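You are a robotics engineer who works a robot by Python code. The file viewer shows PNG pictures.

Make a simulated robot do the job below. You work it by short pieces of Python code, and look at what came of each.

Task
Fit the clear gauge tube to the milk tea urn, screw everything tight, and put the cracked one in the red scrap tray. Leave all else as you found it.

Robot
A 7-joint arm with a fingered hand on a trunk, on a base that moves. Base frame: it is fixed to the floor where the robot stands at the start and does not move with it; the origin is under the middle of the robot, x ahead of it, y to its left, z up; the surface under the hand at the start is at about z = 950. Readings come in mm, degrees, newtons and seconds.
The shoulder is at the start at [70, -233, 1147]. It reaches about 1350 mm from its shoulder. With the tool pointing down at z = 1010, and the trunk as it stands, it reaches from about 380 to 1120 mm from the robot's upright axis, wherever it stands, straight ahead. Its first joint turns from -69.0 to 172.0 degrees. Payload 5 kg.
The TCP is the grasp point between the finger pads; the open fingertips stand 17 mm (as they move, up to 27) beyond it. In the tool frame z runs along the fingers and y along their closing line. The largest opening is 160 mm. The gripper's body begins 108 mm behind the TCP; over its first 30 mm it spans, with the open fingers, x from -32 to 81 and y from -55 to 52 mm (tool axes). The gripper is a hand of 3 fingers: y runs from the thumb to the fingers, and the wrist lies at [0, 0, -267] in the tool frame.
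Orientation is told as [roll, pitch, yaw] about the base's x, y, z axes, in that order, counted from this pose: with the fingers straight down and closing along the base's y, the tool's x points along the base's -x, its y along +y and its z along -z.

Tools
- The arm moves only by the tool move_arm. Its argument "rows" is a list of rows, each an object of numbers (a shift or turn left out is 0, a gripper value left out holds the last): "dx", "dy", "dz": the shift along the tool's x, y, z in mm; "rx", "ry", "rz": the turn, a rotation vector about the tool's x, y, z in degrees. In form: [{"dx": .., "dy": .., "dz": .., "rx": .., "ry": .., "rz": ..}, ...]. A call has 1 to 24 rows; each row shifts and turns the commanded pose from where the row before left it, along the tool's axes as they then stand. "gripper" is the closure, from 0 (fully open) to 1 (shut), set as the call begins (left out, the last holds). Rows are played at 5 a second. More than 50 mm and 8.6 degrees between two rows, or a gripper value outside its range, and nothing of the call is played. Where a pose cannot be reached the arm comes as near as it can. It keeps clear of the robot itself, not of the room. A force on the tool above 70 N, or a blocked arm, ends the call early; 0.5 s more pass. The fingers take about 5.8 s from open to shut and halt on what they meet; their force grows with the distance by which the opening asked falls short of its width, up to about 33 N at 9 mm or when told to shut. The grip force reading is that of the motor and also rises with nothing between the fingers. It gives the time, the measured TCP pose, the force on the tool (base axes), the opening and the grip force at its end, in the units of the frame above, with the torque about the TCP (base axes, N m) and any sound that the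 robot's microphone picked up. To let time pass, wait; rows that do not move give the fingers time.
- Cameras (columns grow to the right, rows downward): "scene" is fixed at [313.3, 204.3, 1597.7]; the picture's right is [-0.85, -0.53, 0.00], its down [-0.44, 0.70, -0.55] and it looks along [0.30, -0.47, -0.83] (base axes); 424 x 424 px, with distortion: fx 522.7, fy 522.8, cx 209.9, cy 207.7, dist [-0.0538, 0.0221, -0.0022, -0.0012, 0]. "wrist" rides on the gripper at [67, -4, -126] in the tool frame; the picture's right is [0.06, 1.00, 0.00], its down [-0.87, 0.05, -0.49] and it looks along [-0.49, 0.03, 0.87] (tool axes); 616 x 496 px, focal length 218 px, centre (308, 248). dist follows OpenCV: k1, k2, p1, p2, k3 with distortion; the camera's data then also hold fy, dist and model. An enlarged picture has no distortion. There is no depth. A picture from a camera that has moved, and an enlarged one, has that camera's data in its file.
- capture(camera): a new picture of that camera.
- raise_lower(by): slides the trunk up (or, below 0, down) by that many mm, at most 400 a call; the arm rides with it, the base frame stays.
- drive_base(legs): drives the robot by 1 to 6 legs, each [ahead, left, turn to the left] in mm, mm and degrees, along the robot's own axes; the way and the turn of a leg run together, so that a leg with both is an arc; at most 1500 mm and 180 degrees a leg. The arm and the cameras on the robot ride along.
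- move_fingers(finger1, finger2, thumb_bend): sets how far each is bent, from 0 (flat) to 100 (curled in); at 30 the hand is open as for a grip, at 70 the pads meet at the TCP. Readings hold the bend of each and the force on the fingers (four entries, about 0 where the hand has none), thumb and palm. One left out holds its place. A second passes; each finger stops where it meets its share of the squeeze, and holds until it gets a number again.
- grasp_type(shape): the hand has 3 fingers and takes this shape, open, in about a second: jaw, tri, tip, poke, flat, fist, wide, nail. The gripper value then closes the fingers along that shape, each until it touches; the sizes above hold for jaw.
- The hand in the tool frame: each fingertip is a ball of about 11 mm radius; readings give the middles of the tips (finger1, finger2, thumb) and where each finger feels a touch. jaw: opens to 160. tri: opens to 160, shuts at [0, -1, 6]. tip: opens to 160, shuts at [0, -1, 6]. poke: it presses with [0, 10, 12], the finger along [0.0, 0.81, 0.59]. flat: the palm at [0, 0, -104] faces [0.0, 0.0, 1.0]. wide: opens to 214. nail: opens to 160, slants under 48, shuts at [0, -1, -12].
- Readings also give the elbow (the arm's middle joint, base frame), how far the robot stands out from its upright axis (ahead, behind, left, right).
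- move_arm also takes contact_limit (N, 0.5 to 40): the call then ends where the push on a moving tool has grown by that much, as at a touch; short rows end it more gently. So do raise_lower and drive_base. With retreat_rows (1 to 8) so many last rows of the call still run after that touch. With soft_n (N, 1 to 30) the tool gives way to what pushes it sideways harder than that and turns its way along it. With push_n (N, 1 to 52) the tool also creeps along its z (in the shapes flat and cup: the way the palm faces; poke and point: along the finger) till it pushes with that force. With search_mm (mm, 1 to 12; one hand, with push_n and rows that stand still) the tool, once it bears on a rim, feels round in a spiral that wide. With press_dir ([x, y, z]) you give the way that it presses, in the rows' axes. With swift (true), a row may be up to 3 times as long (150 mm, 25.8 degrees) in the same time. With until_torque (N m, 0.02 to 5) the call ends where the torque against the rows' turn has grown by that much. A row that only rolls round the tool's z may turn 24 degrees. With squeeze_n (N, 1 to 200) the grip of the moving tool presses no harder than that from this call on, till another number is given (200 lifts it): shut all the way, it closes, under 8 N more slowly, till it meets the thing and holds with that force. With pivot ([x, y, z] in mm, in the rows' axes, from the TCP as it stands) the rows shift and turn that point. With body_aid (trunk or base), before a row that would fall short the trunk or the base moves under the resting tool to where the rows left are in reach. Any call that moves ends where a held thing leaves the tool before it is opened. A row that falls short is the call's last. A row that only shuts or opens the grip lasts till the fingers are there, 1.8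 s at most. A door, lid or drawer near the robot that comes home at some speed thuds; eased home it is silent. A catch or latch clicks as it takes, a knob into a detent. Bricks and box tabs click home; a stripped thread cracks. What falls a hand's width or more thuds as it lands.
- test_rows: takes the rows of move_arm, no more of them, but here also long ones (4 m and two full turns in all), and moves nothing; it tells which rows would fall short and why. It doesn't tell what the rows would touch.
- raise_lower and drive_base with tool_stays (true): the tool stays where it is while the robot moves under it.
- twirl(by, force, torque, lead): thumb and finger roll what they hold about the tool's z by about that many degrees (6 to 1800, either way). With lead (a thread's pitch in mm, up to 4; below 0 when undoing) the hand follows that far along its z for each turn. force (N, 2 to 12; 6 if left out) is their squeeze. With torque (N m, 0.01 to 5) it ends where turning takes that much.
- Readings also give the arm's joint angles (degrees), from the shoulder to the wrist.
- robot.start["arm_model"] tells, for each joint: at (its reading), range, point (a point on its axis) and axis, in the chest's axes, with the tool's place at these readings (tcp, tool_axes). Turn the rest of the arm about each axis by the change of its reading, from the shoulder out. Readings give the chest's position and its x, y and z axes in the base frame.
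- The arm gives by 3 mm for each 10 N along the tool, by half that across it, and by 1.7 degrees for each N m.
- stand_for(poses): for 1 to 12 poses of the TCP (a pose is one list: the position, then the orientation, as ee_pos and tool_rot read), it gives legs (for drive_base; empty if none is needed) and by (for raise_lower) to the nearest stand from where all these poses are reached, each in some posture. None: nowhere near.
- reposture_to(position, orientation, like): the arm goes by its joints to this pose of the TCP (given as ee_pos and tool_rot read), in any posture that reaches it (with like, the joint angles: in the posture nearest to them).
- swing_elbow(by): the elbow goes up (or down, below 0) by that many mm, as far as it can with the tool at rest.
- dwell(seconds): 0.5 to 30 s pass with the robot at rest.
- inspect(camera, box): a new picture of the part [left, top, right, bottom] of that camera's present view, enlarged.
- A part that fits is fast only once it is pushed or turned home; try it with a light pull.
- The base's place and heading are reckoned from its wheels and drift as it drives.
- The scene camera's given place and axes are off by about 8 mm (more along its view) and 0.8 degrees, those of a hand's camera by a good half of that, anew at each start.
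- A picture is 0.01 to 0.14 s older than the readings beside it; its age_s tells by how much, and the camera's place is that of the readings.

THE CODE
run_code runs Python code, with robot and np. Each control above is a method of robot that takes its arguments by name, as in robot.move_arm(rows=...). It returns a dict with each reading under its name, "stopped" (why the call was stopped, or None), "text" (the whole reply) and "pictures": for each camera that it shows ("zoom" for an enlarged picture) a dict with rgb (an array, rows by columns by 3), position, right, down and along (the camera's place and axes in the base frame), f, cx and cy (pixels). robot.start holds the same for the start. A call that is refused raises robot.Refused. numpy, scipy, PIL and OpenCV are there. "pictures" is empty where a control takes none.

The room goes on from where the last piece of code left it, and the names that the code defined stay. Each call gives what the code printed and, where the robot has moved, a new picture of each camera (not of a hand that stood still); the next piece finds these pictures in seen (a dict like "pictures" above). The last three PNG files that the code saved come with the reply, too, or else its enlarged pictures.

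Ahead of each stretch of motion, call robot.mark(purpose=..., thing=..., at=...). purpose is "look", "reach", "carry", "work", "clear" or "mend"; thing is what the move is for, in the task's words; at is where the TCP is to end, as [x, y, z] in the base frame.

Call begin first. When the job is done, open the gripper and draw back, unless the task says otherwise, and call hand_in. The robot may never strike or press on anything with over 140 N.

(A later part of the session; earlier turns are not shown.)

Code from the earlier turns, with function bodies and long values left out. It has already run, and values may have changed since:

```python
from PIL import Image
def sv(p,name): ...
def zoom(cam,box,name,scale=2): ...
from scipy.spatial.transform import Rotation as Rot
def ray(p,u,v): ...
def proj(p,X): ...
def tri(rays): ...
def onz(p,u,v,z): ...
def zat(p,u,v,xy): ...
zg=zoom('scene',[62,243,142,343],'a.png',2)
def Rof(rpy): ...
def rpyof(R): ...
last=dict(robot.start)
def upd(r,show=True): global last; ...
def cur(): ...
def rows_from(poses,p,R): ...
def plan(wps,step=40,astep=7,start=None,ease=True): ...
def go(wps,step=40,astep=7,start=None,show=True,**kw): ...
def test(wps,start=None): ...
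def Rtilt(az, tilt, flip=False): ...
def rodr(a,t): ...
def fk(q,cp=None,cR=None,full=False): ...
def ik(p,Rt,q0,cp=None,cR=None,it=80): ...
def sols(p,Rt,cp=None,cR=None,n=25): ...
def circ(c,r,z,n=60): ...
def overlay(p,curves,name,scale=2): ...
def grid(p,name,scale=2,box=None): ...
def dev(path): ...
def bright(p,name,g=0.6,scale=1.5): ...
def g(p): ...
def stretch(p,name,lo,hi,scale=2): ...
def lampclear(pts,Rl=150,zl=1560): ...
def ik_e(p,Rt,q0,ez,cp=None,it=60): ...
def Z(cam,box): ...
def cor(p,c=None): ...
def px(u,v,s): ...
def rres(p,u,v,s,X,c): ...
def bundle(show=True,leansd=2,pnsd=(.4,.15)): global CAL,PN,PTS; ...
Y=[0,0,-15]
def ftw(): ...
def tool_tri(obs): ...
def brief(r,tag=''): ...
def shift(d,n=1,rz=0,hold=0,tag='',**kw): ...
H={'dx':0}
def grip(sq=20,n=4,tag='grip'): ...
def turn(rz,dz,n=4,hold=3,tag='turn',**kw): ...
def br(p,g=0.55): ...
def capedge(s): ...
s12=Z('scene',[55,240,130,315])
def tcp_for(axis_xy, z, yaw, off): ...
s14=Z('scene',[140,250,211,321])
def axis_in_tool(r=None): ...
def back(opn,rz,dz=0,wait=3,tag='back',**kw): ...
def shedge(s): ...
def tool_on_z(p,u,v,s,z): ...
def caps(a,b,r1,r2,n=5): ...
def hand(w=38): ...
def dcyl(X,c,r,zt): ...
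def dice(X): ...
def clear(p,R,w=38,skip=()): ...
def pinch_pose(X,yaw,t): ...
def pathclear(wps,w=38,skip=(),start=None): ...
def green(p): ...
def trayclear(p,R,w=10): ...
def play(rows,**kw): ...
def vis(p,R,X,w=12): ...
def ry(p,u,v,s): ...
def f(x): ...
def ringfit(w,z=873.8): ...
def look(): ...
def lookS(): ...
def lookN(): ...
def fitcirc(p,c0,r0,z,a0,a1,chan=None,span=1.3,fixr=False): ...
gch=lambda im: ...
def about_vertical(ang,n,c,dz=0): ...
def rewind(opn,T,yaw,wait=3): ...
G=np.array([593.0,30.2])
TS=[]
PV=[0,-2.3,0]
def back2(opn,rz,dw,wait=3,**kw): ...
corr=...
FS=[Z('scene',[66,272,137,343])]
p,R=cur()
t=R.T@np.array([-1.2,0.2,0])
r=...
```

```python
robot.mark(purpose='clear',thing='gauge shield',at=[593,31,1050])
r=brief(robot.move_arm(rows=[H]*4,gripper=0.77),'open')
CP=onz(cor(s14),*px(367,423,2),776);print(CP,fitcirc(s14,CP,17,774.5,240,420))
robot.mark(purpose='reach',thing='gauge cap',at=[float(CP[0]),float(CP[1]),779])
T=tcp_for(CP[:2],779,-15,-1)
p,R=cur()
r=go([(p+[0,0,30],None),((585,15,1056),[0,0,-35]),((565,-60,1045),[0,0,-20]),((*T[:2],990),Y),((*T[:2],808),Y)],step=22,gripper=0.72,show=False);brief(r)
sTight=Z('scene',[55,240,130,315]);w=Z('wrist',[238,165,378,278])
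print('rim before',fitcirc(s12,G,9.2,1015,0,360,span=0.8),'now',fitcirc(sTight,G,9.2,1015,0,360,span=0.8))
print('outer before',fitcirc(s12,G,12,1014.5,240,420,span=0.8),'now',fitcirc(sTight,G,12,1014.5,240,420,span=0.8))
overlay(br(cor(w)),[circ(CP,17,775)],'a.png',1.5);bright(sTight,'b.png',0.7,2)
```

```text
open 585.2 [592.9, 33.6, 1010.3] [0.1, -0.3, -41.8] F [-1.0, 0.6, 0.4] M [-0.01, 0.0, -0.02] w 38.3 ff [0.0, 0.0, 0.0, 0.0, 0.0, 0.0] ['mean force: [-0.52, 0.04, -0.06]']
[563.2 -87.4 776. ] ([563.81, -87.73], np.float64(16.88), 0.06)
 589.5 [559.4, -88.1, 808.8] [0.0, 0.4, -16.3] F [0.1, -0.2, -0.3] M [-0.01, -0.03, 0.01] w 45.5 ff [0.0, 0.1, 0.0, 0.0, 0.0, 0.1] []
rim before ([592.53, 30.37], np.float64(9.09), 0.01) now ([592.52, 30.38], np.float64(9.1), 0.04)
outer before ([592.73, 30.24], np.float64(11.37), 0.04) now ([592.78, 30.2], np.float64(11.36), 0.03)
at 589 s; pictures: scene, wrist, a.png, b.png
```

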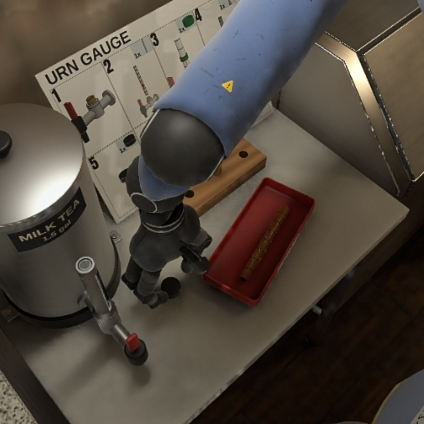

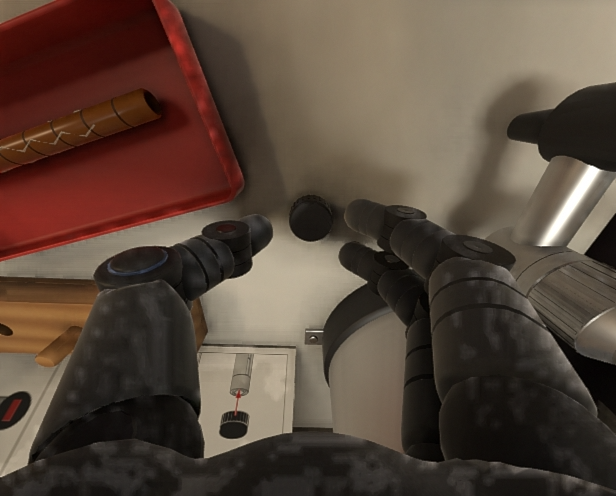

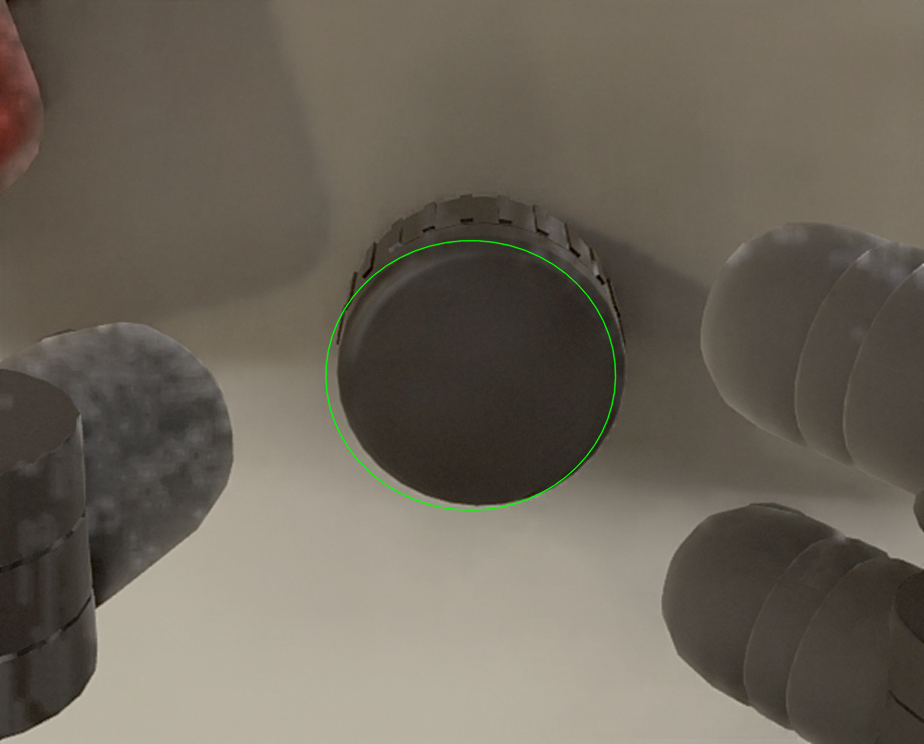

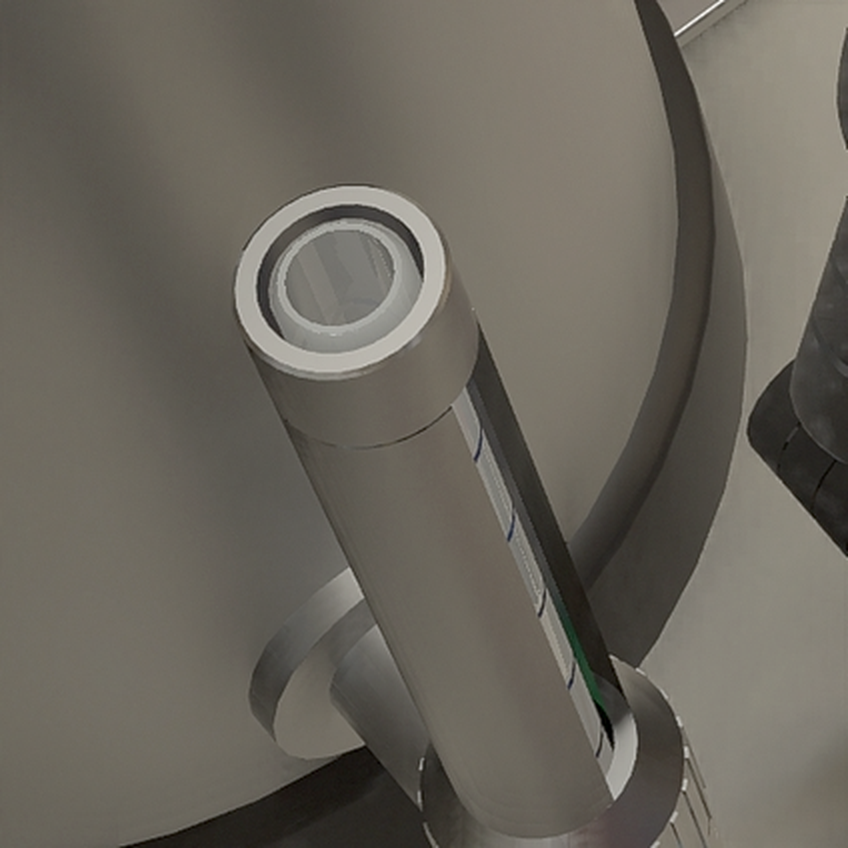

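```python
T=tcp_for([563.4,-87.0],779,-15,-1)
r=go([(T+[0,0,18],Y),(T+[0,0,4],Y)],step=6,contact_limit=2.5,show=False);brief(r)
p,R=cur()
r=shift(np.r_[0.6*(T-p)[:2],776.5-p[2]],n=5,contact_limit=2.5,tag='down');print(r.get('touch'))
r=shift([0,0,0.3],hold=8,gripper=1,squeeze_n=12,tag='grip');print(r['fingertips'],r.get('touch'),axis_in_tool())
w=Z('wrist',[238,185,378,298]);bright(w,'a.png');s=Z('scene',[120,220,230,330]);bright(s,'b.png',0.7,2)
```

```text
591.1 [563.2, -84.6, 783.6] [-0.1, -0.1, -15.2] F [-0.6, 0.8, 0.8] M [0.01, 0.0, 0.0] w 45.5 ff [0.0, 0.0, 0.0, 0.0, 0.0, 0.1] []
down 592.7 [564.3, -84.9, 779.0] [0.0, -0.1, -15.2] F [0.6, -0.4, 0.0] M [0.02, -0.02, -0.01] w 45.6 ff [0.6, 0.0, 0.1, 0.1, 0.1, 0.1] ["stopped in row 5: the force on the tool changed by as much as was asked; the commanded pose now lies on the row's line, as far along as the tool got"]
[[15.6, 32.0, 18.9], None, None]
grip 595.9 [563.8, -85.4, 779.0] [0.0, -0.1, -15.2] F [-0.4, -0.5, 1.3] M [0.01, 0.02, 0.01] w 24.2 ff [6.0, 4.5, 0.1, 0.1, 11.2, 0.0] ['mean force: [-0.05, 0.04, 0.47]']
[[14.8, 21.6, 6.3], [-14.4, 20.6, 6.3], [-0.2, -24.5, 4.4]] [[11.0, 15.9, 7.8], [-10.6, 14.4, 5.5], [0.2, -16.3, 6.3]] (array([0.9, 0.6]), np.float64(25.15622185051774))
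at 596 s; pictures: scene, wrist, a.png, b.png
```

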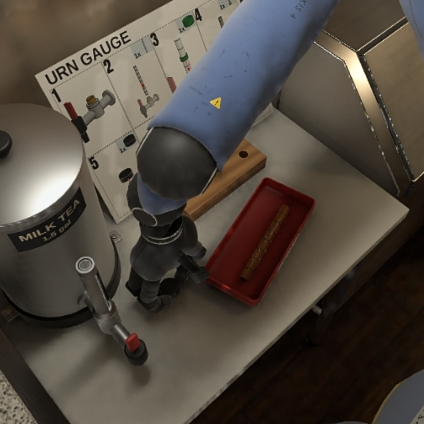

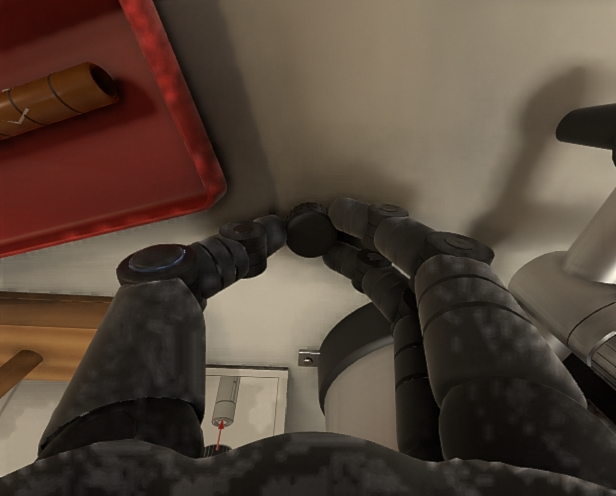

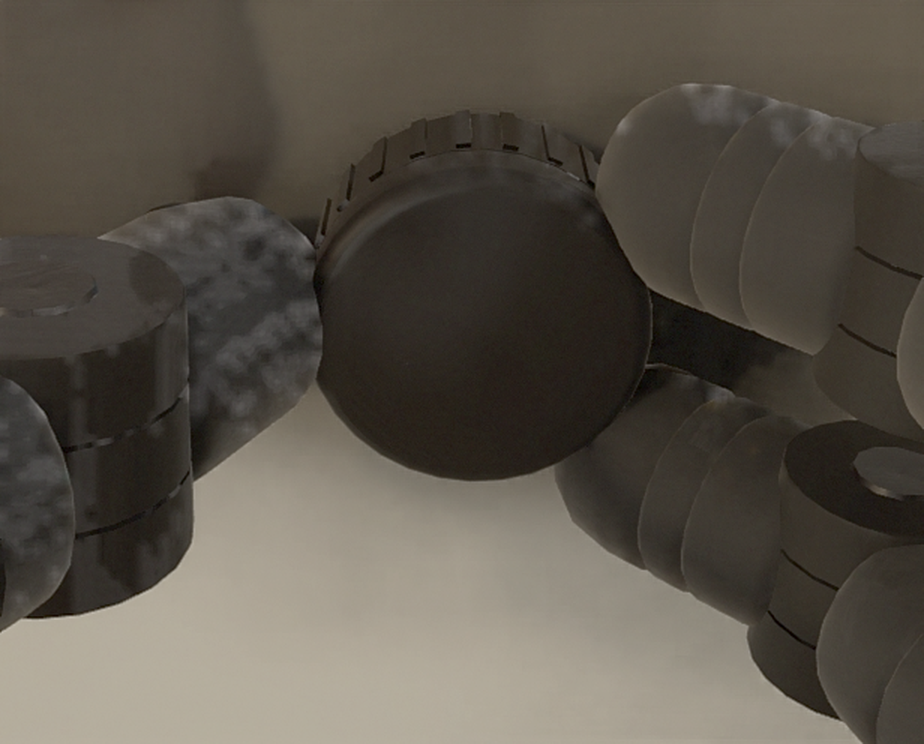

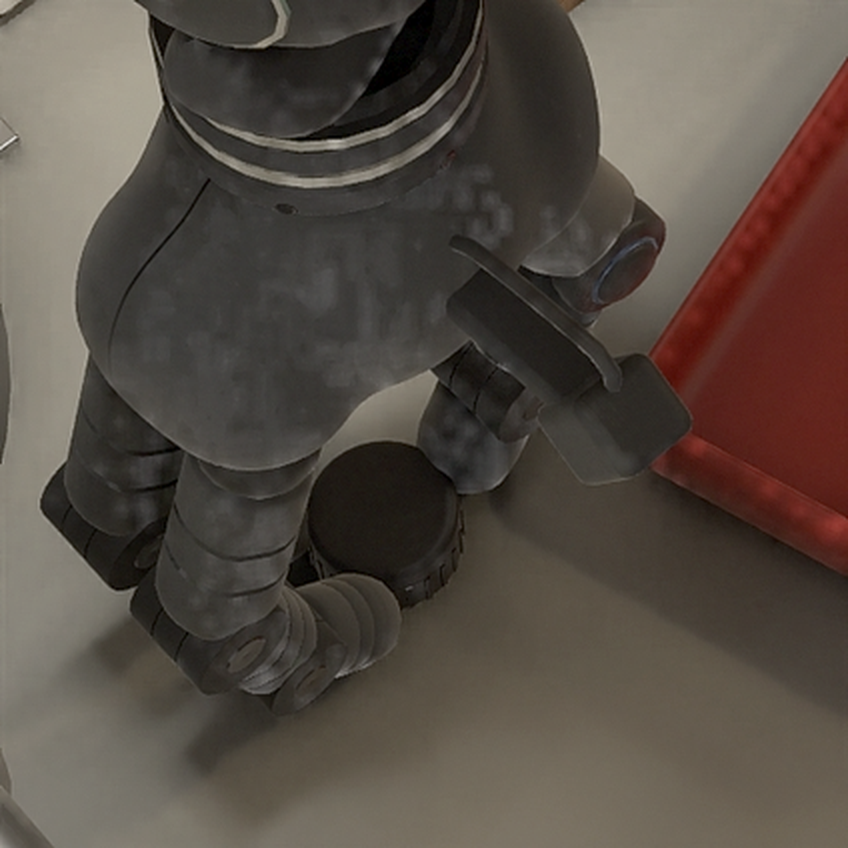

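```python
robot.mark(purpose='carry',thing='gauge cap',at=[593,30,1027])
r=shift([0,0,20],n=3,tag='lift')
assert r['finger forces'][4]>5
G=np.array([592.6,30.3]);R21=Rof([0,0,21]);T=np.r_[G,1041]-R21@np.array([0.9,0.6,0])
r=go([((563,-86,1000),Y),((565,-70,1048),[0,0,-5]),((585,10,1060),[0,0,17]),(T+[0,0,16],R21),(T,R21)],step=20,show=False);brief(r)
def lookC():
    s=Z('scene',[45,218,125,298]);w=Z('wrist',[248,165,368,275]);p,R=cur();c,_=axis_in_tool();print('cap axis',p+R@np.r_[c,6])
    cs=[circ(G,16.9,p[2]-4.5),circ(G,17.3,p[2]-17.5),circ(G,12,1015),circ(G,12,998),circ(G,17.3,874)]
    overlay(br(cor(s),0.6),cs[:2],'a.png',2);overlay(br(cor(w),0.6),cs,'b.png',1.6);return s,w
s,w=lookC()
```

```text
lift 597.0 [564.6, -86.5, 799.6] [0.0, -0.2, -15.2] F [0.9, 0.5, -0.9] M [0.01, -0.04, 0.01] w 23.9 ff [6.0, 4.5, 0.0, 0.1, 10.5, 0.1] []
 601.5 [594.9, 30.2, 1039.6] [-0.1, 0.4, 21.0] F [-0.2, 0.6, -0.4] M [0.02, 0.0, -0.04] w 23.8 ff [6.0, 4.5, 0.0, 0.0, 10.6, 0.0] []
cap axis [ 592.5   30.4 1033.6]
at 601 s; pictures: scene, wrist, a.png, b.png
```

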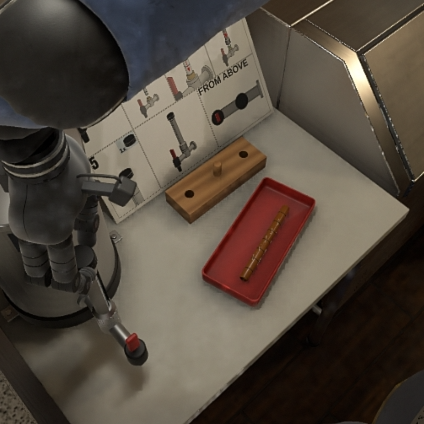

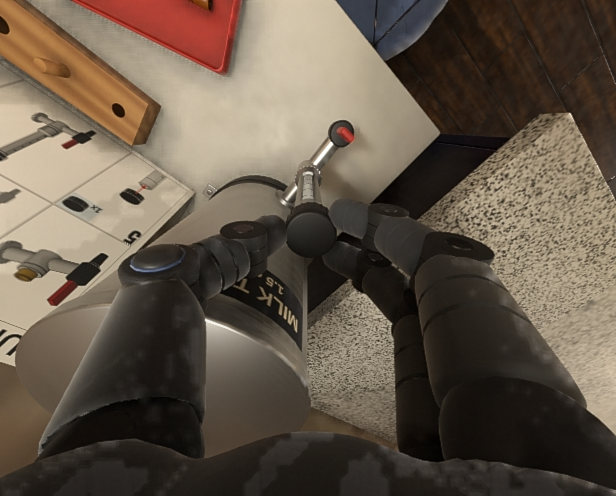

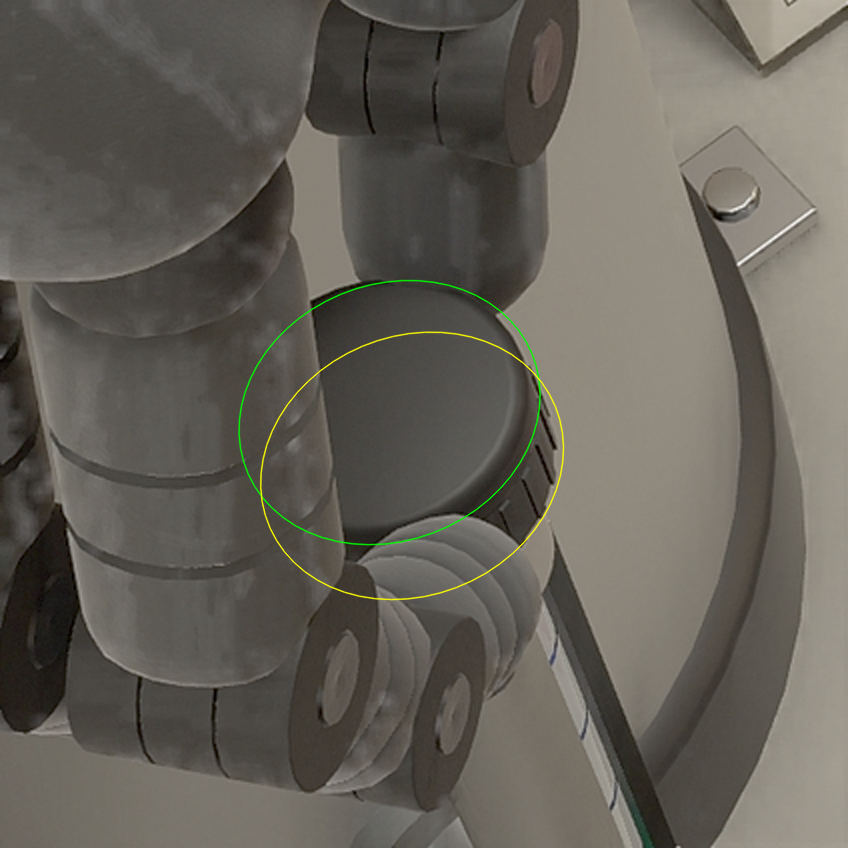

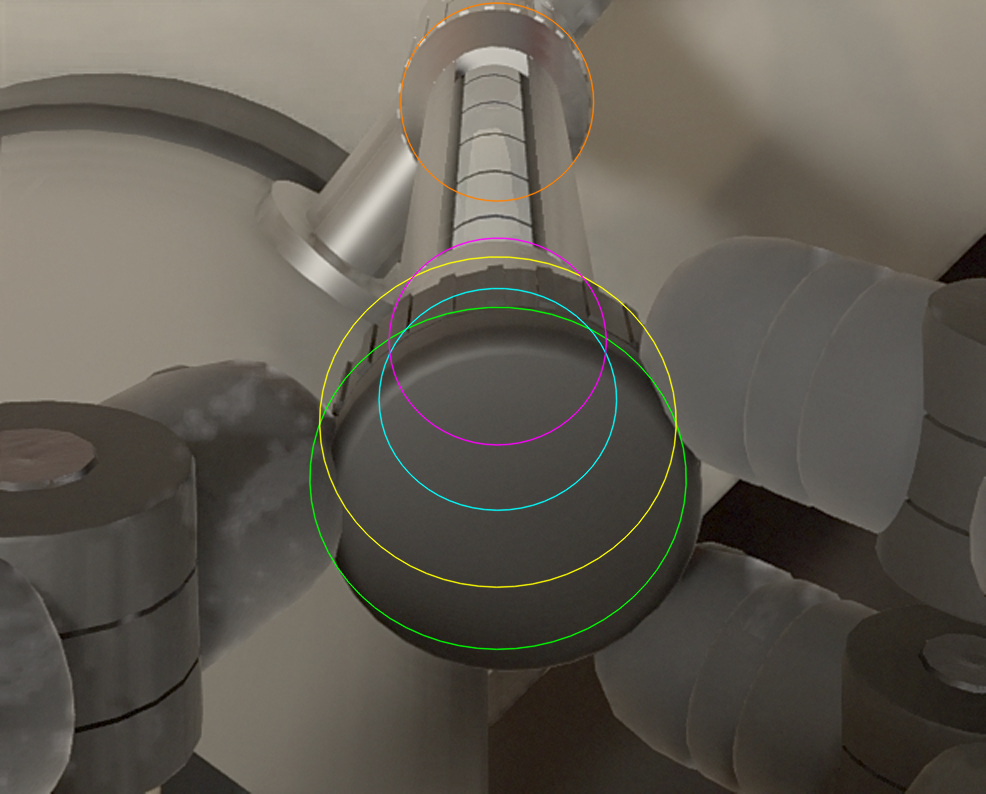

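```python
p,R=cur()
r=go([(p+[-0.5,-0.9,-2],R),(p+[-0.5,-0.9,-17],R)],step=1.5,contact_limit=3,show=False);brief(r)
s,w=lookC();print(capedge(Z('scene',[50,235,140,325])))
```

```text
603.6 [594.6, 29.4, 1031.5] [-0.1, 0.4, 21.0] F [-0.3, 0.2, 0.6] M [-0.02, -0.04, 0.0] w 23.8 ff [6.0, 4.6, 0.0, 0.1, 10.8, 0.0] ["stopped in row 8: the force on the tool changed by as much as was asked; the commanded pose now lies on the row's line, as far along as the tool got"]
cap axis [ 592.2   29.6 1025.5]
58.50280857893201
at 604 s; pictures: scene, wrist, a.png, b.png
```

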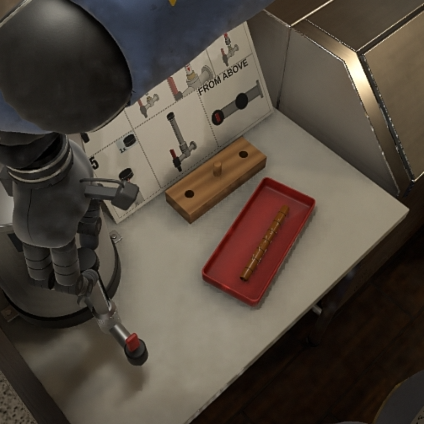

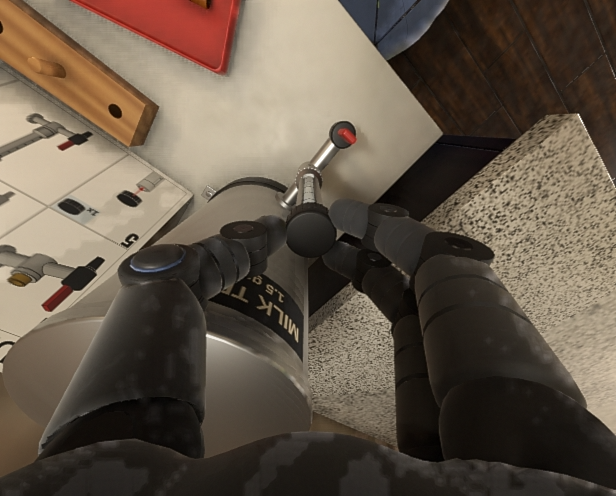

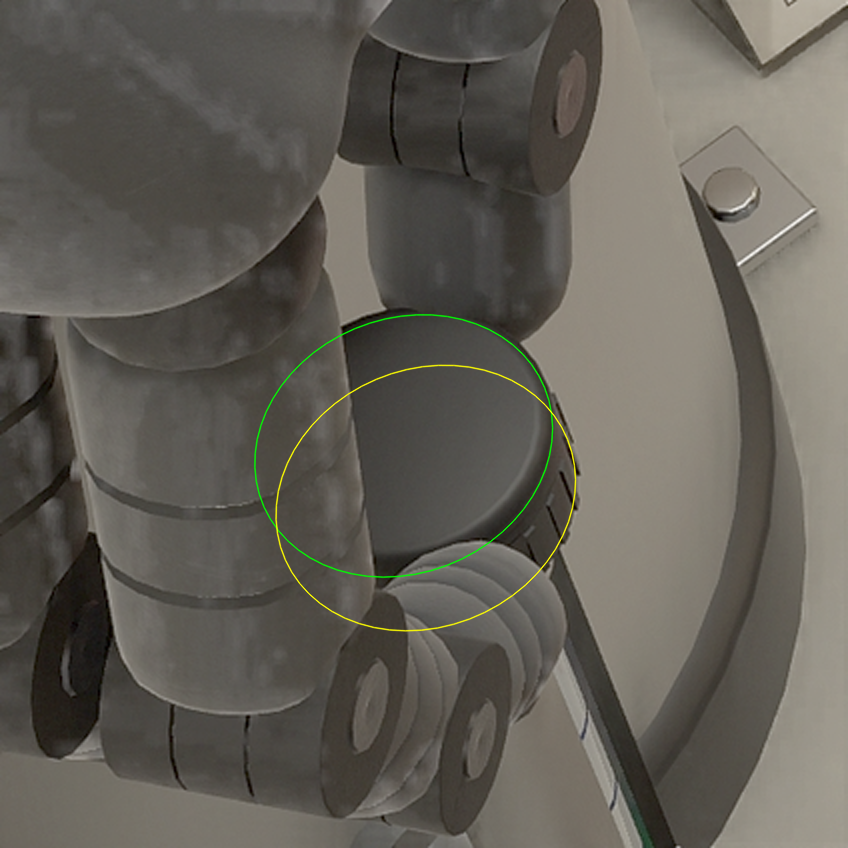

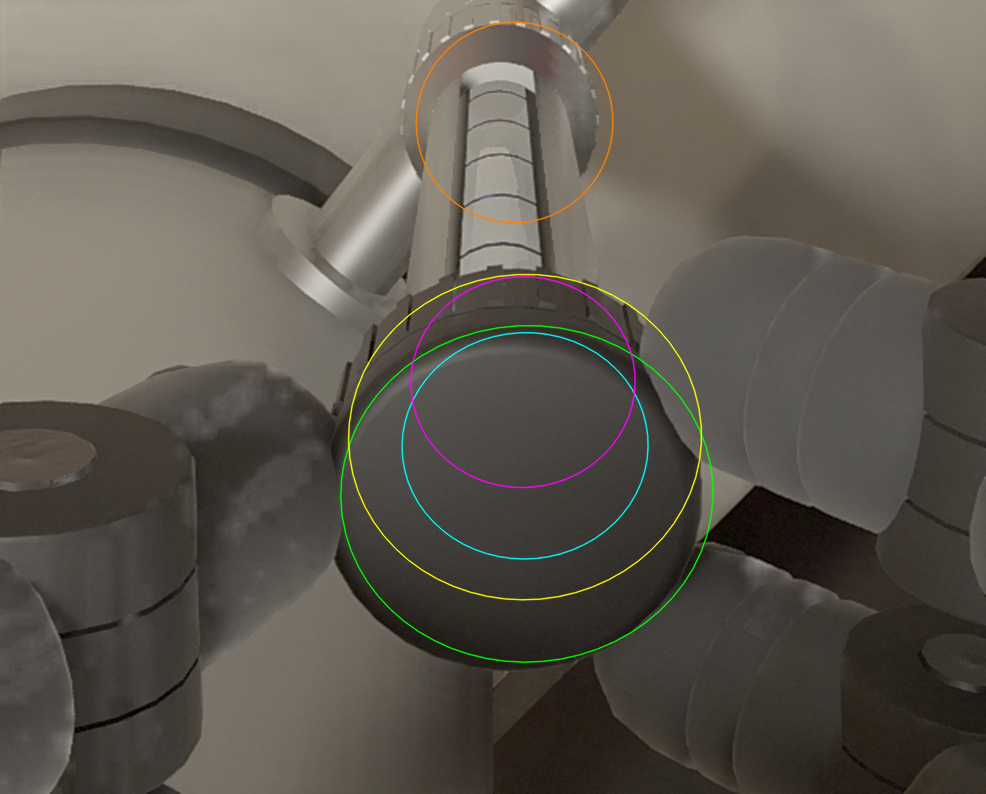

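```python
robot.mark(purpose='work',thing='gauge cap',at=[593,30,1018])
c,_=axis_in_tool();print(c);PVc=[float(c[0]),float(c[1]),0]
r=brief(robot.move_arm(rows=[dict(rz=2.5)]*12+[H]*2,pivot=PVc,push_n=3),'twist');s,w=lookC();print(capedge(Z('scene',[50,235,140,325])))
```

```text
[2.1 1. ]
twist 606.6 [593.4, 28.4, 1027.2] [-0.2, -0.1, -8.8] F [3.4, -0.6, 2.8] M [-0.03, -0.04, -0.02] w 23.4 ff [5.6, 6.2, 0.0, 0.0, 11.0, 0.0] ['mean force: [3.43, -0.97, 3.95]']
cap axis [ 593.4   30.  1021.2]
68.44602175087151
at 607 s; pictures: scene, wrist, a.png, b.png
```

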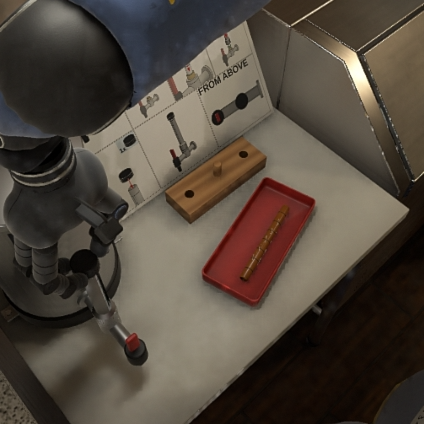

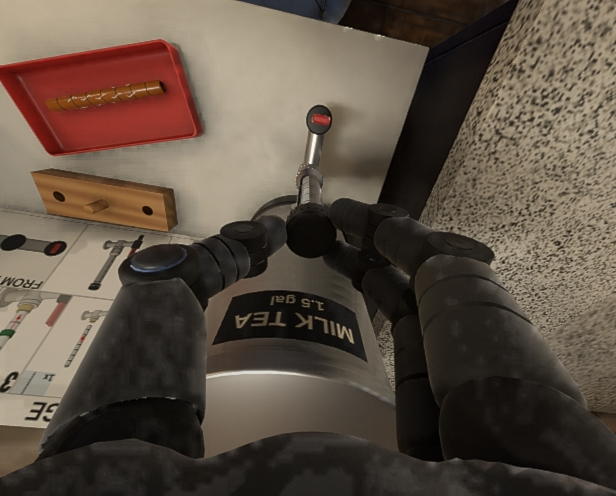

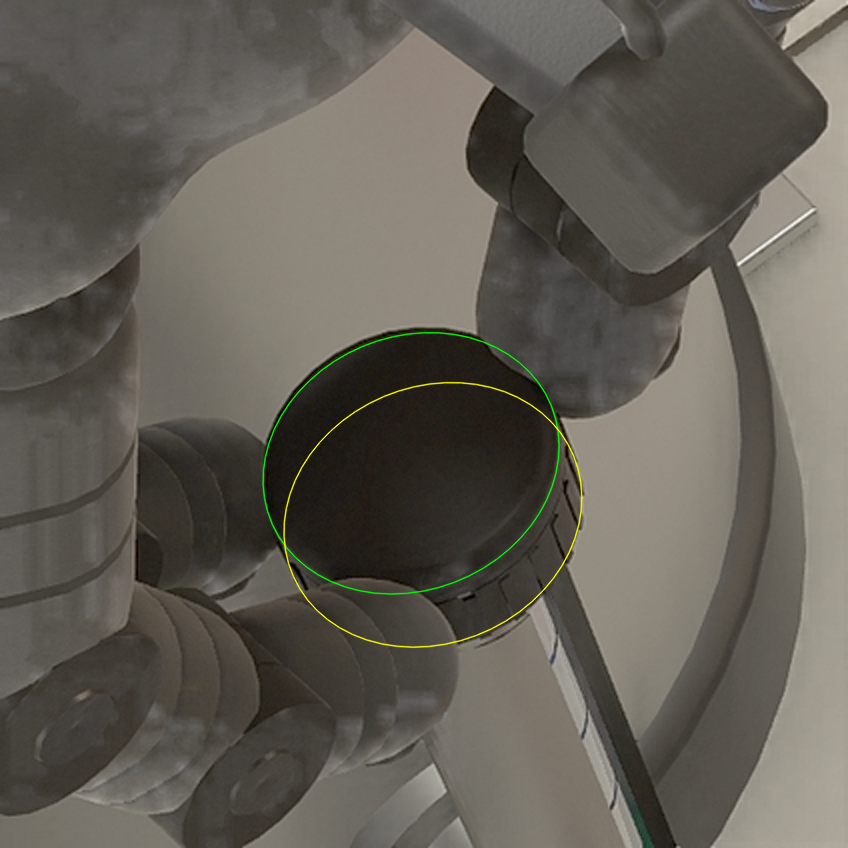

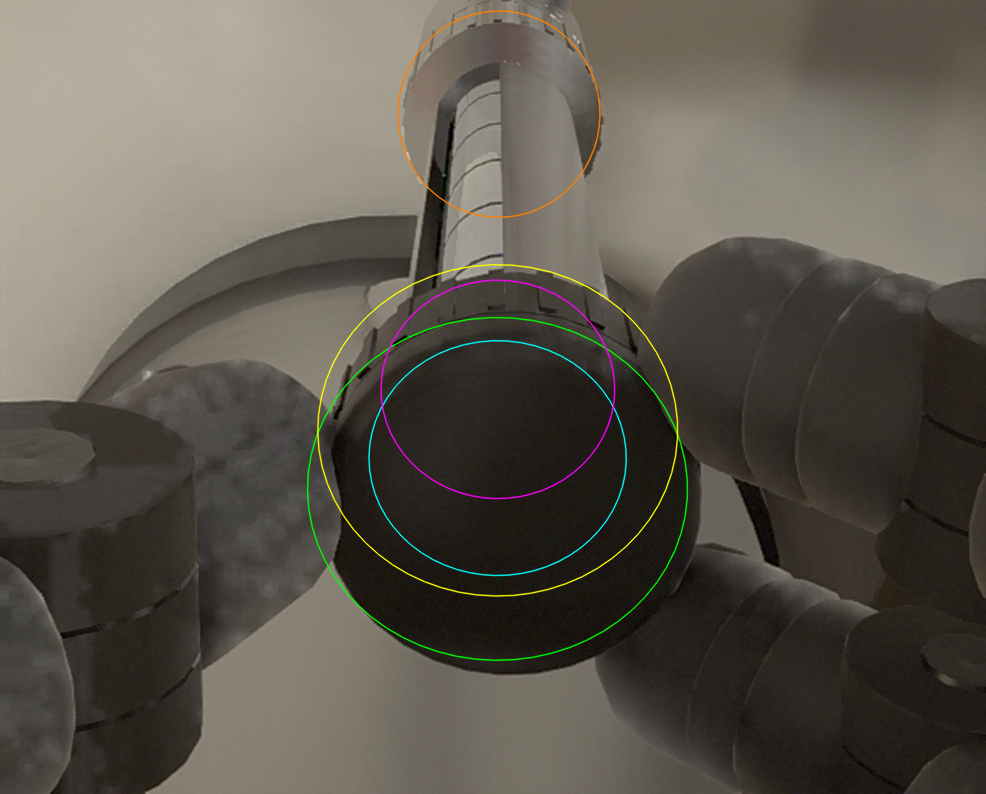

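```python
r=brief(robot.move_arm(rows=[dict(rz=34/6)]*6,pivot=PVc,push_n=3),'turn')
PV=[0,-1.0,0];p,R=cur()
corr=tcp_for(np.array([592.8,30.0]),p[2],last['tool_rot'][2],-1.0)-p;corr[2]=-5;CE=[]
for i in range(17):
    r=back2(0.76,-64,corr+[0,0,0.75],pivot=PV)
    if r['stopped']: break
    r=grip(15);c=axis_in_tool()[0];e=capedge(Z('scene',[50,235,140,325]));CE.append(e);print('   edge',round(e,2),c)
    corr=0.3*cur()[1]@np.r_[c-PV[:2],0];corr[2]=0.3*((1018.3+(76.9-e)/1.8)-cur()[0][2])
    if i==3 and CE[-1]-CE[0]<0.7: print('not sinking');break
    r=turn(64,1.0,n=5 if e<75.8 else 10,hold=0,pivot=PV,until_torque=0.15)
    if r['stopped'] or r['moment'][2]>0.12: break
s,w=lookC()
```

```text
-0.01] w 37.1 ff [0.0, 0.0, 0.0, 0.1, 0.0, 0.0] []
grip 613.1 [592.1, 31.0, 1020.8] [0.0, 0.4, 21.2] F [-1.1, 1.0, -0.2] M [-0.01, -0.04, -0.02] w 23.3 ff [3.4, 5.8, 0.0, 0.0, 8.4, 0.1] ['mean force: [-0.09, 0.51, 0.07]']
   edge 68.25 [-1.6 -1.4]
turn 614.6 [593.0, 31.7, 1019.8] [0.0, 0.2, -43.1] F [-1.1, 6.0, 0.5] M [0.06, -0.02, 0.04] w 24.1 ff [7.9, 8.6, 0.0, 0.1, 13.0, 0.0] []
back 618.1 [593.4, 30.4, 1019.9] [0.0, 0.3, 21.4] F [0.5, 0.1, -0.3] M [0.03, 0.01, -0.01] w 39.9 ff [0.0, 0.0, 0.1, 0.1, 0.0, 0.0] []
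grip 620.0 [593.3, 30.5, 1019.6] [0.1, 0.2, 21.1] F [-0.7, 0.3, -0.1] M [0.05, -0.03, -0.05] w 25.3 ff [6.2, 6.2, 0.1, 0.1, 12.2, 0.0] ['mean force: [-0.47, 0.03, -0.09]']
   edge 68.7 [-0.9 -1.3]
turn 621.4 [591.9, 32.1, 1021.1] [-0.4, 0.0, -43.1] F [-0.3, 2.0, 1.2] M [0.04, 0.04, 0.01] w 24.8 ff [7.5, 6.4, 0.0, 0.0, 12.4, 0.0] []
back 624.1 [592.0, 30.5, 1020.9] [-0.1, 0.3, 21.5] F [-0.5, -0.2, 0.7] M [-0.01, 0.01, 0.01] w 39.6 ff [0.0, 0.0, 0.1, 0.0, 0.1, 0.1] []
grip 626.2 [593.4, 30.8, 1021.0] [0.0, 0.2, 21.2] F [1.1, -1.1, 0.1] M [0.0, -0.03, 0.02] w 24.7 ff [4.0, 4.9, 0.0, 0.1, 10.6, 0.0] ['mean force: [0.32, -0.22, 0.12]']
   edge 69.78 [-0.1  0.6]
turn 627.6 [593.0, 30.8, 1021.0] [-0.3, 0.1, -42.7] F [-1.2, -2.4, 1.2] M [-0.02, 0.02, 0.03] w 25.3 ff [5.6, 6.5, 0.0, 0.0, 14.7, 0.0] []
back 630.4 [594.7, 30.8, 1022.1] [0.0, 0.4, 21.4] F [0.8, 0.5, 0.0] M [0.01, 0.03, 0.02] w 38.5 ff [0.1, 0.0, 0.0, 0.0, 0.0, 0.0] []
grip 632.7 [594.7, 30.6, 1021.3] [0.0, 0.3, 21.2] F [0.1, 0.9, -0.6] M [0.0, 0.03, 0.02] w 24.6 ff [5.0, 5.8, 0.1, 0.0, 9.8, 0.1] ['mean force: [-0.09, 0.28, -0.19]']
   edge 69.93 [-0.4 -1.7]
turn 634.3 [594.2, 31.7, 1022.2] [-0.2, 0.0, -43.2] F [0.6, -1.2, -0.3] M [0.03, -0.03, 0.02] w 24.8 ff [6.8, 7.7, 0.0, 0.0, 13.9, 0.0] []
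back 637.0 [593.6, 30.2, 1022.2] [0.0, 0.5, 21.3] F [0.1, 0.5, -0.7] M [-0.01, -0.02, 0.0] w 39.3 ff [0.0, 0.0, 0.1, 0.1, 0.0, 0.0] []
grip 638.9 [593.8, 30.1, 1021.8] [0.0, 0.5, 21.2] F [-0.7, 0.2, -0.2] M [0.04, -0.01, 0.0] w 24.1 ff [4.3, 5.5, 0.0, 0.0, 9.3, 0.0] ['mean force: [-0.1, 0.29, 0.09]']
   edge 70.49 [ 0.2 -1.6]
turn 640.5 [594.6, 31.3, 1021.3] [-0.3, -0.1, -43.0] F [2.1, -1.0, 1.1] M [-0.02, -0.06, 0.03] w 24.1 ff [5.8, 8.9, 0.0, 0.1, 13.5, 0.1] []
back 643.2 [592.5, 31.1, 1021.3] [-0.1, 0.3, 21.4] F [1.1, 0.0, -0.8] M [-0.01, 0.02, -0.03] w 39.1 ff [0.0, 0.1, 0.1, 0.1, 0.0, 0.0] []
grip 645.1 [592.6, 31.8, 1021.5] [0.0, 0.3, 21.2] F [-1.2, 0.6, -0.4] M [0.07, -0.01, 0.03] w 24.9 ff [6.2, 6.3, 0.0, 0.1, 12.6, 0.1] ['mean force: [-0.1, 0.08, 0.02]']
   edge 71.04 [-0. -1.]
turn 646.5 [593.1, 31.9, 1021.0] [0.1, 0.1, -43.0] F [0.5, 2.4, -1.2] M [0.03, 0.01, 0.05] w 24.9 ff [7.3, 6.8, 0.0, 0.0, 12.5, 0.1] []
back 649.2 [592.2, 31.3, 1021.9] [0.1, 0.4, 21.5] F [-0.1, -0.5, 0.4] M [-0.01, 0.01, 0.03] w 39.9 ff [0.1, 0.0, 0.1, 0.0, 0.0, 0.0] []
grip 651.5 [592.2, 31.9, 1021.3] [-0.1, 0.5, 21.2] F [0.0, 0.1, 0.0] M [0.01, -0.02, 0.01] w 24.7 ff [5.6, 6.2, 0.1, 0.1, 11.0, 0.0] ['mean force: [-0.36, 0.22, -0.06]']
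   edge 71.42 [ 0.3 -1.4]
turn 652.9 [594.4, 31.0, 1021.4] [0.0, 0.2, -42.8] F [-0.6, 2.1, 0.2] M [0.04, -0.02, 0.02] w 24.9 ff [8.1, 7.2, 0.1, 0.1, 13.6, 0.0] []
back 655.6 [592.3, 30.7, 1023.1] [0.0, 0.5, 21.3] F [-0.6, 0.0, 0.9] M [-0.02, -0.02, -0.01] w 38.2 ff [0.0, 0.0, 0.0, 0.1, 0.0, 0.0] []
grip 657.9 [592.3, 29.4, 1021.6] [-0.1, 0.5, 21.1] F [0.5, 0.9, -0.3] M [-0.01, -0.01, -0.03] w 24.3 ff [5.0, 5.8, 0.1, 0.0, 10.9, 0.1] ['mean force: [-0.02, 0.23, 0.07]']
   edge 72.26 [-1.2 -1.2]
turn 659.3 [592.8, 30.7, 1021.2] [-0.3, 0.4, -43.1] F [-3.7, 0.5, 0.5] M [-0.02, 0.01, 0.03] w 25.0 ff [7.0, 6.2, 0.0, 0.0, 14.6, 0.0] []
back 662.0 [593.0, 30.4, 1020.8] [-0.1, 0.3, 21.5] F [0.3, 0.4, 0.0] M [0.01, 0.02, 0.0] w 38.4 ff [0.1, 0.0, 0.0, 0.0, 0.1, 0.0] []
grip 664.0 [593.0, 30.9, 1020.3] [-0.1, 0.4, 21.3] F [-0.6, -0.5, -0.2] M [-0.01, -0.02, 0.0] w 23.7 ff [6.1, 6.7, 0.0, 0.0, 13.8, 0.1] ['mean force: [-0.19, 0.05, 0.21]']
   edge 72.88 [ 0.2 -1.5]
turn 665.6 [594.6, 30.9, 1019.8] [-0.2, -0.1, -43.2] F [0.5, 0.7, -0.3] M [0.02, -0.02, 0.0] w 23.6 ff [7.4, 7.8, 0.1, 0.1, 13.3, 0.1] []
back 668.3 [592.5, 30.9, 1020.5] [0.0, 0.4, 21.4] F [0.8, -0.2, 0.6] M [0.03, 0.04, 0.01] w 38.1 ff [0.0, 0.1, 0.1, 0.1, 0.0, 0.0] []
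grip 670.2 [592.4, 30.9, 1020.0] [0.0, 0.2, 21.2] F [-0.4, 0.3, 0.1] M [-0.02, -0.02, 0.01] w 25.5 ff [4.1, 4.7, 0.0, 0.0, 9.4, 0.0] ['mean force: [0.23, 0.19, 0.12]']
   edge 73.45 [-0.6 -1.1]
turn 671.7 [593.7, 30.9, 1019.1] [-0.1, 0.3, -43.0] F [-1.6, -0.8, -0.4] M [-0.02, 0.02, 0.06] w 25.2 ff [7.0, 6.6, 0.1, 0.0, 13.9, 0.0] []
back 674.4 [592.8, 31.0, 1022.0] [-0.1, 0.4, 21.4] F [0.7, -0.6, 0.8] M [-0.02, 0.04, -0.01] w 39.3 ff [0.0, 0.1, 0.1, 0.0, 0.1, 0.0] []
grip 676.7 [592.6, 31.0, 1021.7] [0.0, 0.2, 21.2] F [0.9, 1.8, -0.2] M [0.02, 0.0, 0.01] w 24.5 ff [3.9, 5.9, 0.1, 0.1, 8.4, 0.0] ['mean force: [0.41, 0.95, -0.18]']
   edge 73.83 [ 0.3 -1.9]
turn 678.2 [593.8, 30.5, 1020.0] [-0.1, -0.2, -42.9] F [1.4, -1.2, -0.9] M [-0.02, 0.01, 0.04] w 25.0 ff [5.7, 8.0, 0.1, 0.1, 12.1, 0.0] []
back 680.8 [592.4, 31.2, 1019.5] [-0.1, 0.2, 21.5] F [-0.3, -0.9, 0.2] M [-0.05, 0.03, 0.03] w 39.1 ff [0.1, 0.0, 0.0, 0.1, 0.0, 0.0] []
grip 682.8 [593.9, 29.5, 1020.5] [0.0, 0.1, 21.2] F [0.0, 1.8, 0.6] M [0.04, -0.01, 0.01] w 25.8 ff [3.8, 5.6, 0.0, 0.1, 8.2, 0.1] ['mean force: [0.13, 0.66, 0.21]']
   edge 74.3 [-0.6 -1.5]
turn 684.2 [595.3, 30.5, 1019.7] [-0.5, 0.0, -42.9] F [-1.4, 2.0, 1.4] M [0.01, 0.0, 0.03] w 25.3 ff [6.5, 6.7, 0.0, 0.0, 12.7, 0.1] []
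back 686.9 [594.9, 29.7, 1018.7] [-0.1, 0.4, 21.4] F [-0.2, -0.7, -0.3] M [0.0, 0.01, -0.02] w 39.5 ff [0.0, 0.0, 0.1, 0.1, 0.0, 0.1] []
grip 689.2 [594.6, 29.9, 1018.7] [-0.1, 0.2, 21.1] F [0.6, 1.1, 0.3] M [0.02, 0.04, 0.03] w 24.1 ff [5.2, 6.6, 0.0, 0.1, 10.9, 0.0] ['mean force: [-0.18, 0.78, -0.07]']
   edge 74.66 [ 1.4 -0.7]
turn 690.7 [594.5, 30.8, 1019.6] [0.0, 0.1, -43.0] F [-1.2, 1.8, -0.5] M [0.02, -0.01, 0.0] w 25.0 ff [6.9, 6.6, 0.0, 0.0, 13.6, 0.0] []
back 693.4 [592.7, 29.5, 1019.8] [0.0, 0.5, 21.4] F [0.0, -0.3, -0.8] M [0.0, -0.01, 0.0] w 38.8 ff [0.0, 0.0, 0.0, 0.1, 0.0, 0.0] []
grip 695.3 [592.4, 29.6, 1019.3] [0.2, 0.6, 21.2] F [0.0, 0.0, -0.4] M [0.02, 0.01, -0.01] w 25.3 ff [3.9, 4.5, 0.1, 0.0, 8.5, 0.0] ['mean force: [-0.3, -0.07, 0.23]']
   edge 75.49 [-0.8  0.1]
turn 696.7 [593.0, 31.2, 1018.5] [-0.1, -0.2, -42.9] F [-2.4, 1.2, -0.5] M [0.01, -0.03, 0.06] w 25.3 ff [7.1, 6.4, 0.1, 0.0, 13.5, 0.0] []
back 699.4 [592.7, 31.8, 1018.6] [-0.2, 0.4, 21.5] F [0.3, 0.7, 0.5] M [0.03, 0.02, -0.03] w 39.0 ff [0.1, 0.0, 0.0, 0.1, 0.0, 0.1] []
grip 701.4 [592.7, 31.8, 1018.1] [-0.1, 0.4, 21.4] F [0.4, 0.3, -0.5] M [0.04, -0.01, -0.04] w 25.2 ff [4.4, 4.8, 0.0, 0.0, 9.2, 0.0] ['mean force: [-0.08, -0.01, 0.07]']
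   edge 76.18 [-0.1 -1.6]
turn 703.9 [593.7, 29.1, 1019.2] [-0.1, 0.1, -43.0] F [2.0, 4.9, 1.4] M [0.08, -0.05, 0.01] w 24.8 ff [8.6, 7.7, 0.0, 0.0, 11.6, 0.0] []
back 707.0 [593.8, 31.1, 1020.4] [0.1, 0.5, 21.2] F [0.1, -1.1, -0.2] M [0.0, -0.05, 0.01] w 38.4 ff [0.0, 0.0, 0.0, 0.0, 0.0, 0.0] []
grip 709.2 [593.8, 31.1, 1020.4] [0.2, 0.5, 21.3] F [0.8, -0.2, -0.4] M [0.0, 0.03, -0.02] w 24.9 ff [5.3, 5.7, 0.0, 0.0, 11.0, 0.0] ['mean force: [-0.15, 0.18, 0.09]']
   edge 76.41 [-0.2 -0.3]
turn 711.6 [593.3, 30.2, 1018.5] [0.0, 0.0, -42.6] F [-2.9, 0.2, 0.4] M [0.0, -0.05, 0.07] w 25.3 ff [8.7, 5.6, 0.1, 0.1, 13.7, 0.0] []
back 714.3 [592.0, 31.9, 1019.5] [0.0, 0.4, 21.4] F [0.1, 0.3, 0.1] M [0.02, 0.0, 0.02] w 37.4 ff [0.0, 0.1, 0.0, 0.0, 0.0, 0.0] []
grip 716.2 [591.9, 31.7, 1019.1] [0.1, 0.4, 21.2] F [-0.8, 0.3, 0.0] M [0.05, 0.02, -0.02] w 24.3 ff [5.4, 4.1, 0.0, 0.1, 9.4, 0.0] ['mean force: [-0.22, -0.07, 0.2]']
   edge 77.15 [ 1.  -1.6]
turn 717.6 [593.4, 31.5, 1018.2] [0.0, 0.6, 2.0] F [0.4, 0.8, -0.1] M [0.03, 0.05, 0.21] w 23.9 ff [10.7, 5.9, 0.0, 0.0, 13.6, 0.1] ['stopped in row 4: the torque grew by the amount asked; the commanded pose is now the measured one']
cap axis [ 593.1   30.1 1012.2]
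at 718 s; pictures: scene, wrist, a.png, b.png
```

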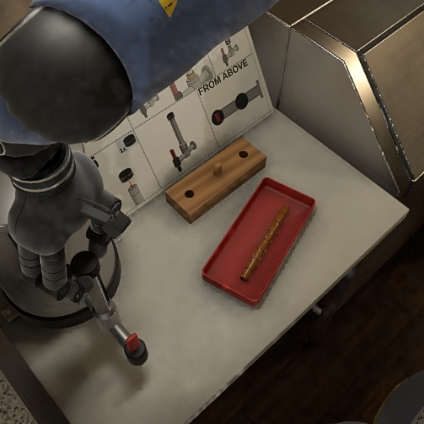

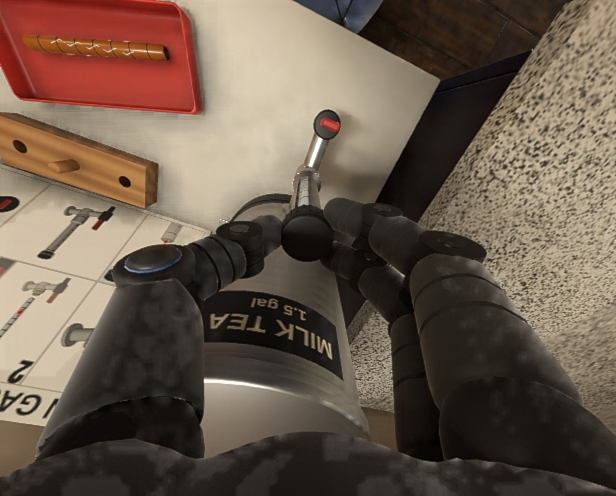

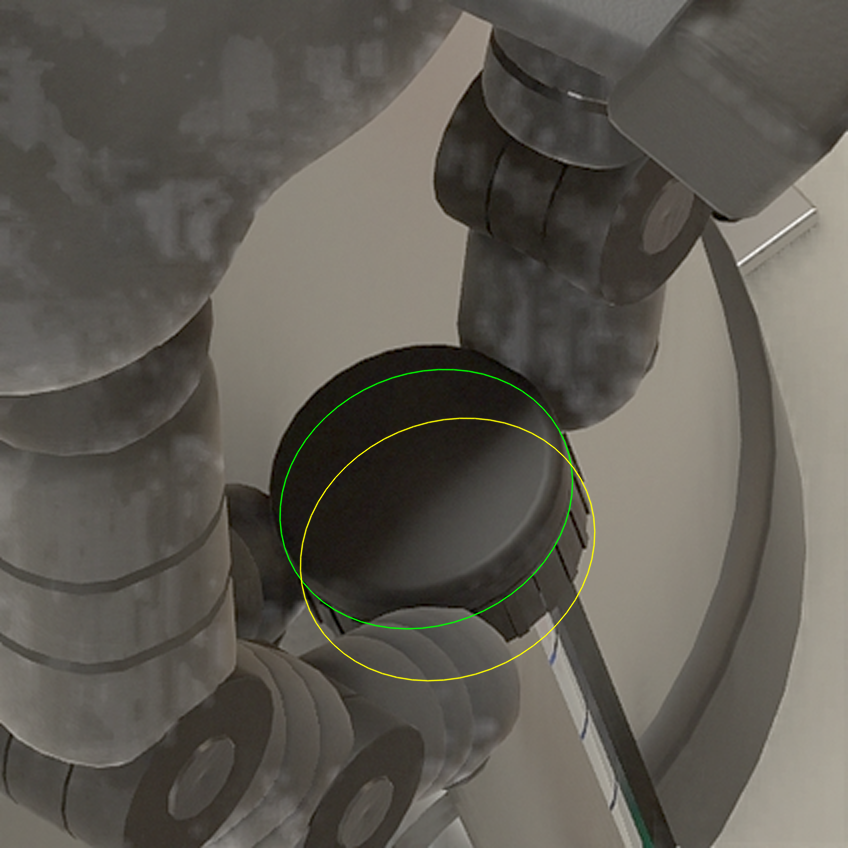

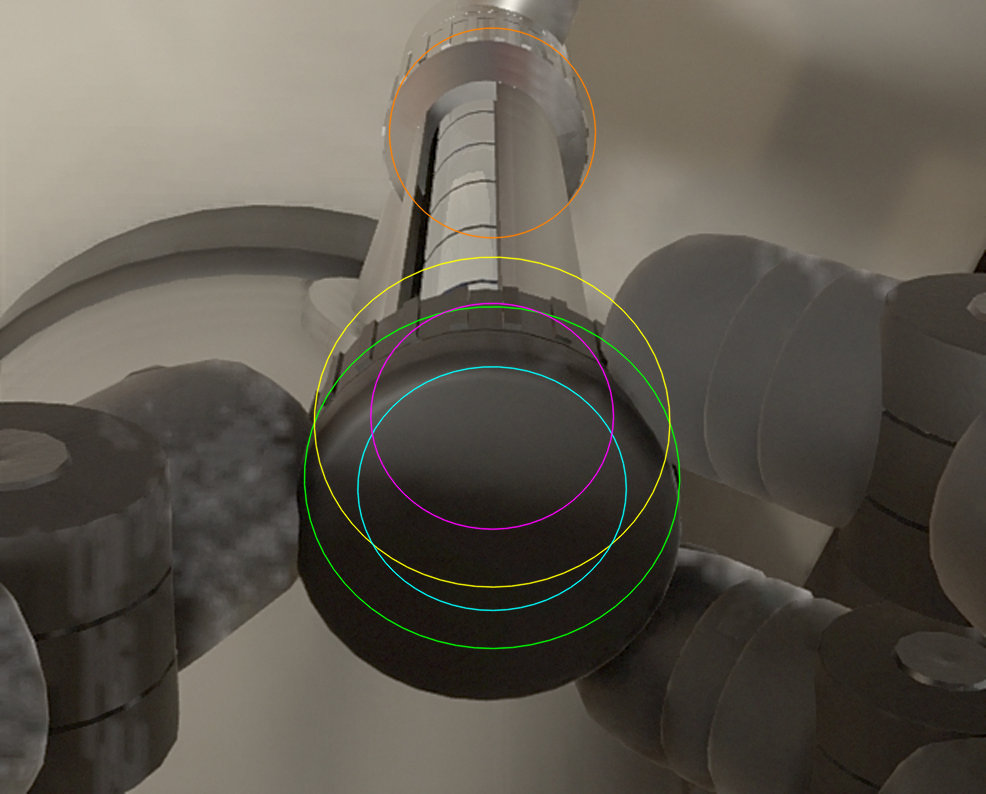

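```python
FS=[Z('scene',[55,232,126,303])]
for i in range(3):
    r=turn(6,0,n=3,hold=2,pivot=PV,until_torque=0.16,gripper=1,squeeze_n=26);FS.append(Z('scene',[55,232,126,303]))
    if r['stopped'] or r['moment'][2]>0.33: break
Image.fromarray(np.hstack([br(s,0.45)['rgb'][100:330,110:320] for s in FS])).resize((420*len(FS),460),Image.LANCZOS).save('a.png')
print('now',fitcirc(FS[-1],G,16.9,1018.5,330,420,fixr=True),'start',fitcirc(zg,G,16.9,1018.5,330,420,fixr=True))
```

```text
turn 718.8 [592.9, 31.6, 1017.7] [0.3, 0.6, -2.6] F [0.6, 0.7, -0.3] M [0.07, -0.01, 0.33] w 24.0 ff [16.1, 11.6, 0.0, 0.0, 23.4, 0.0] ['mean force: [0.66, -0.06, 1.06]', 'stopped in row 5: the torque grew by the amount asked; the commanded pose is now the measured one']
now ([593.15, 29.79], np.float64(16.9), 0.01) start ([593.33, 29.87], np.float64(16.9), 0.0)
at 719 s; pictures: scene, wrist, a.png
```

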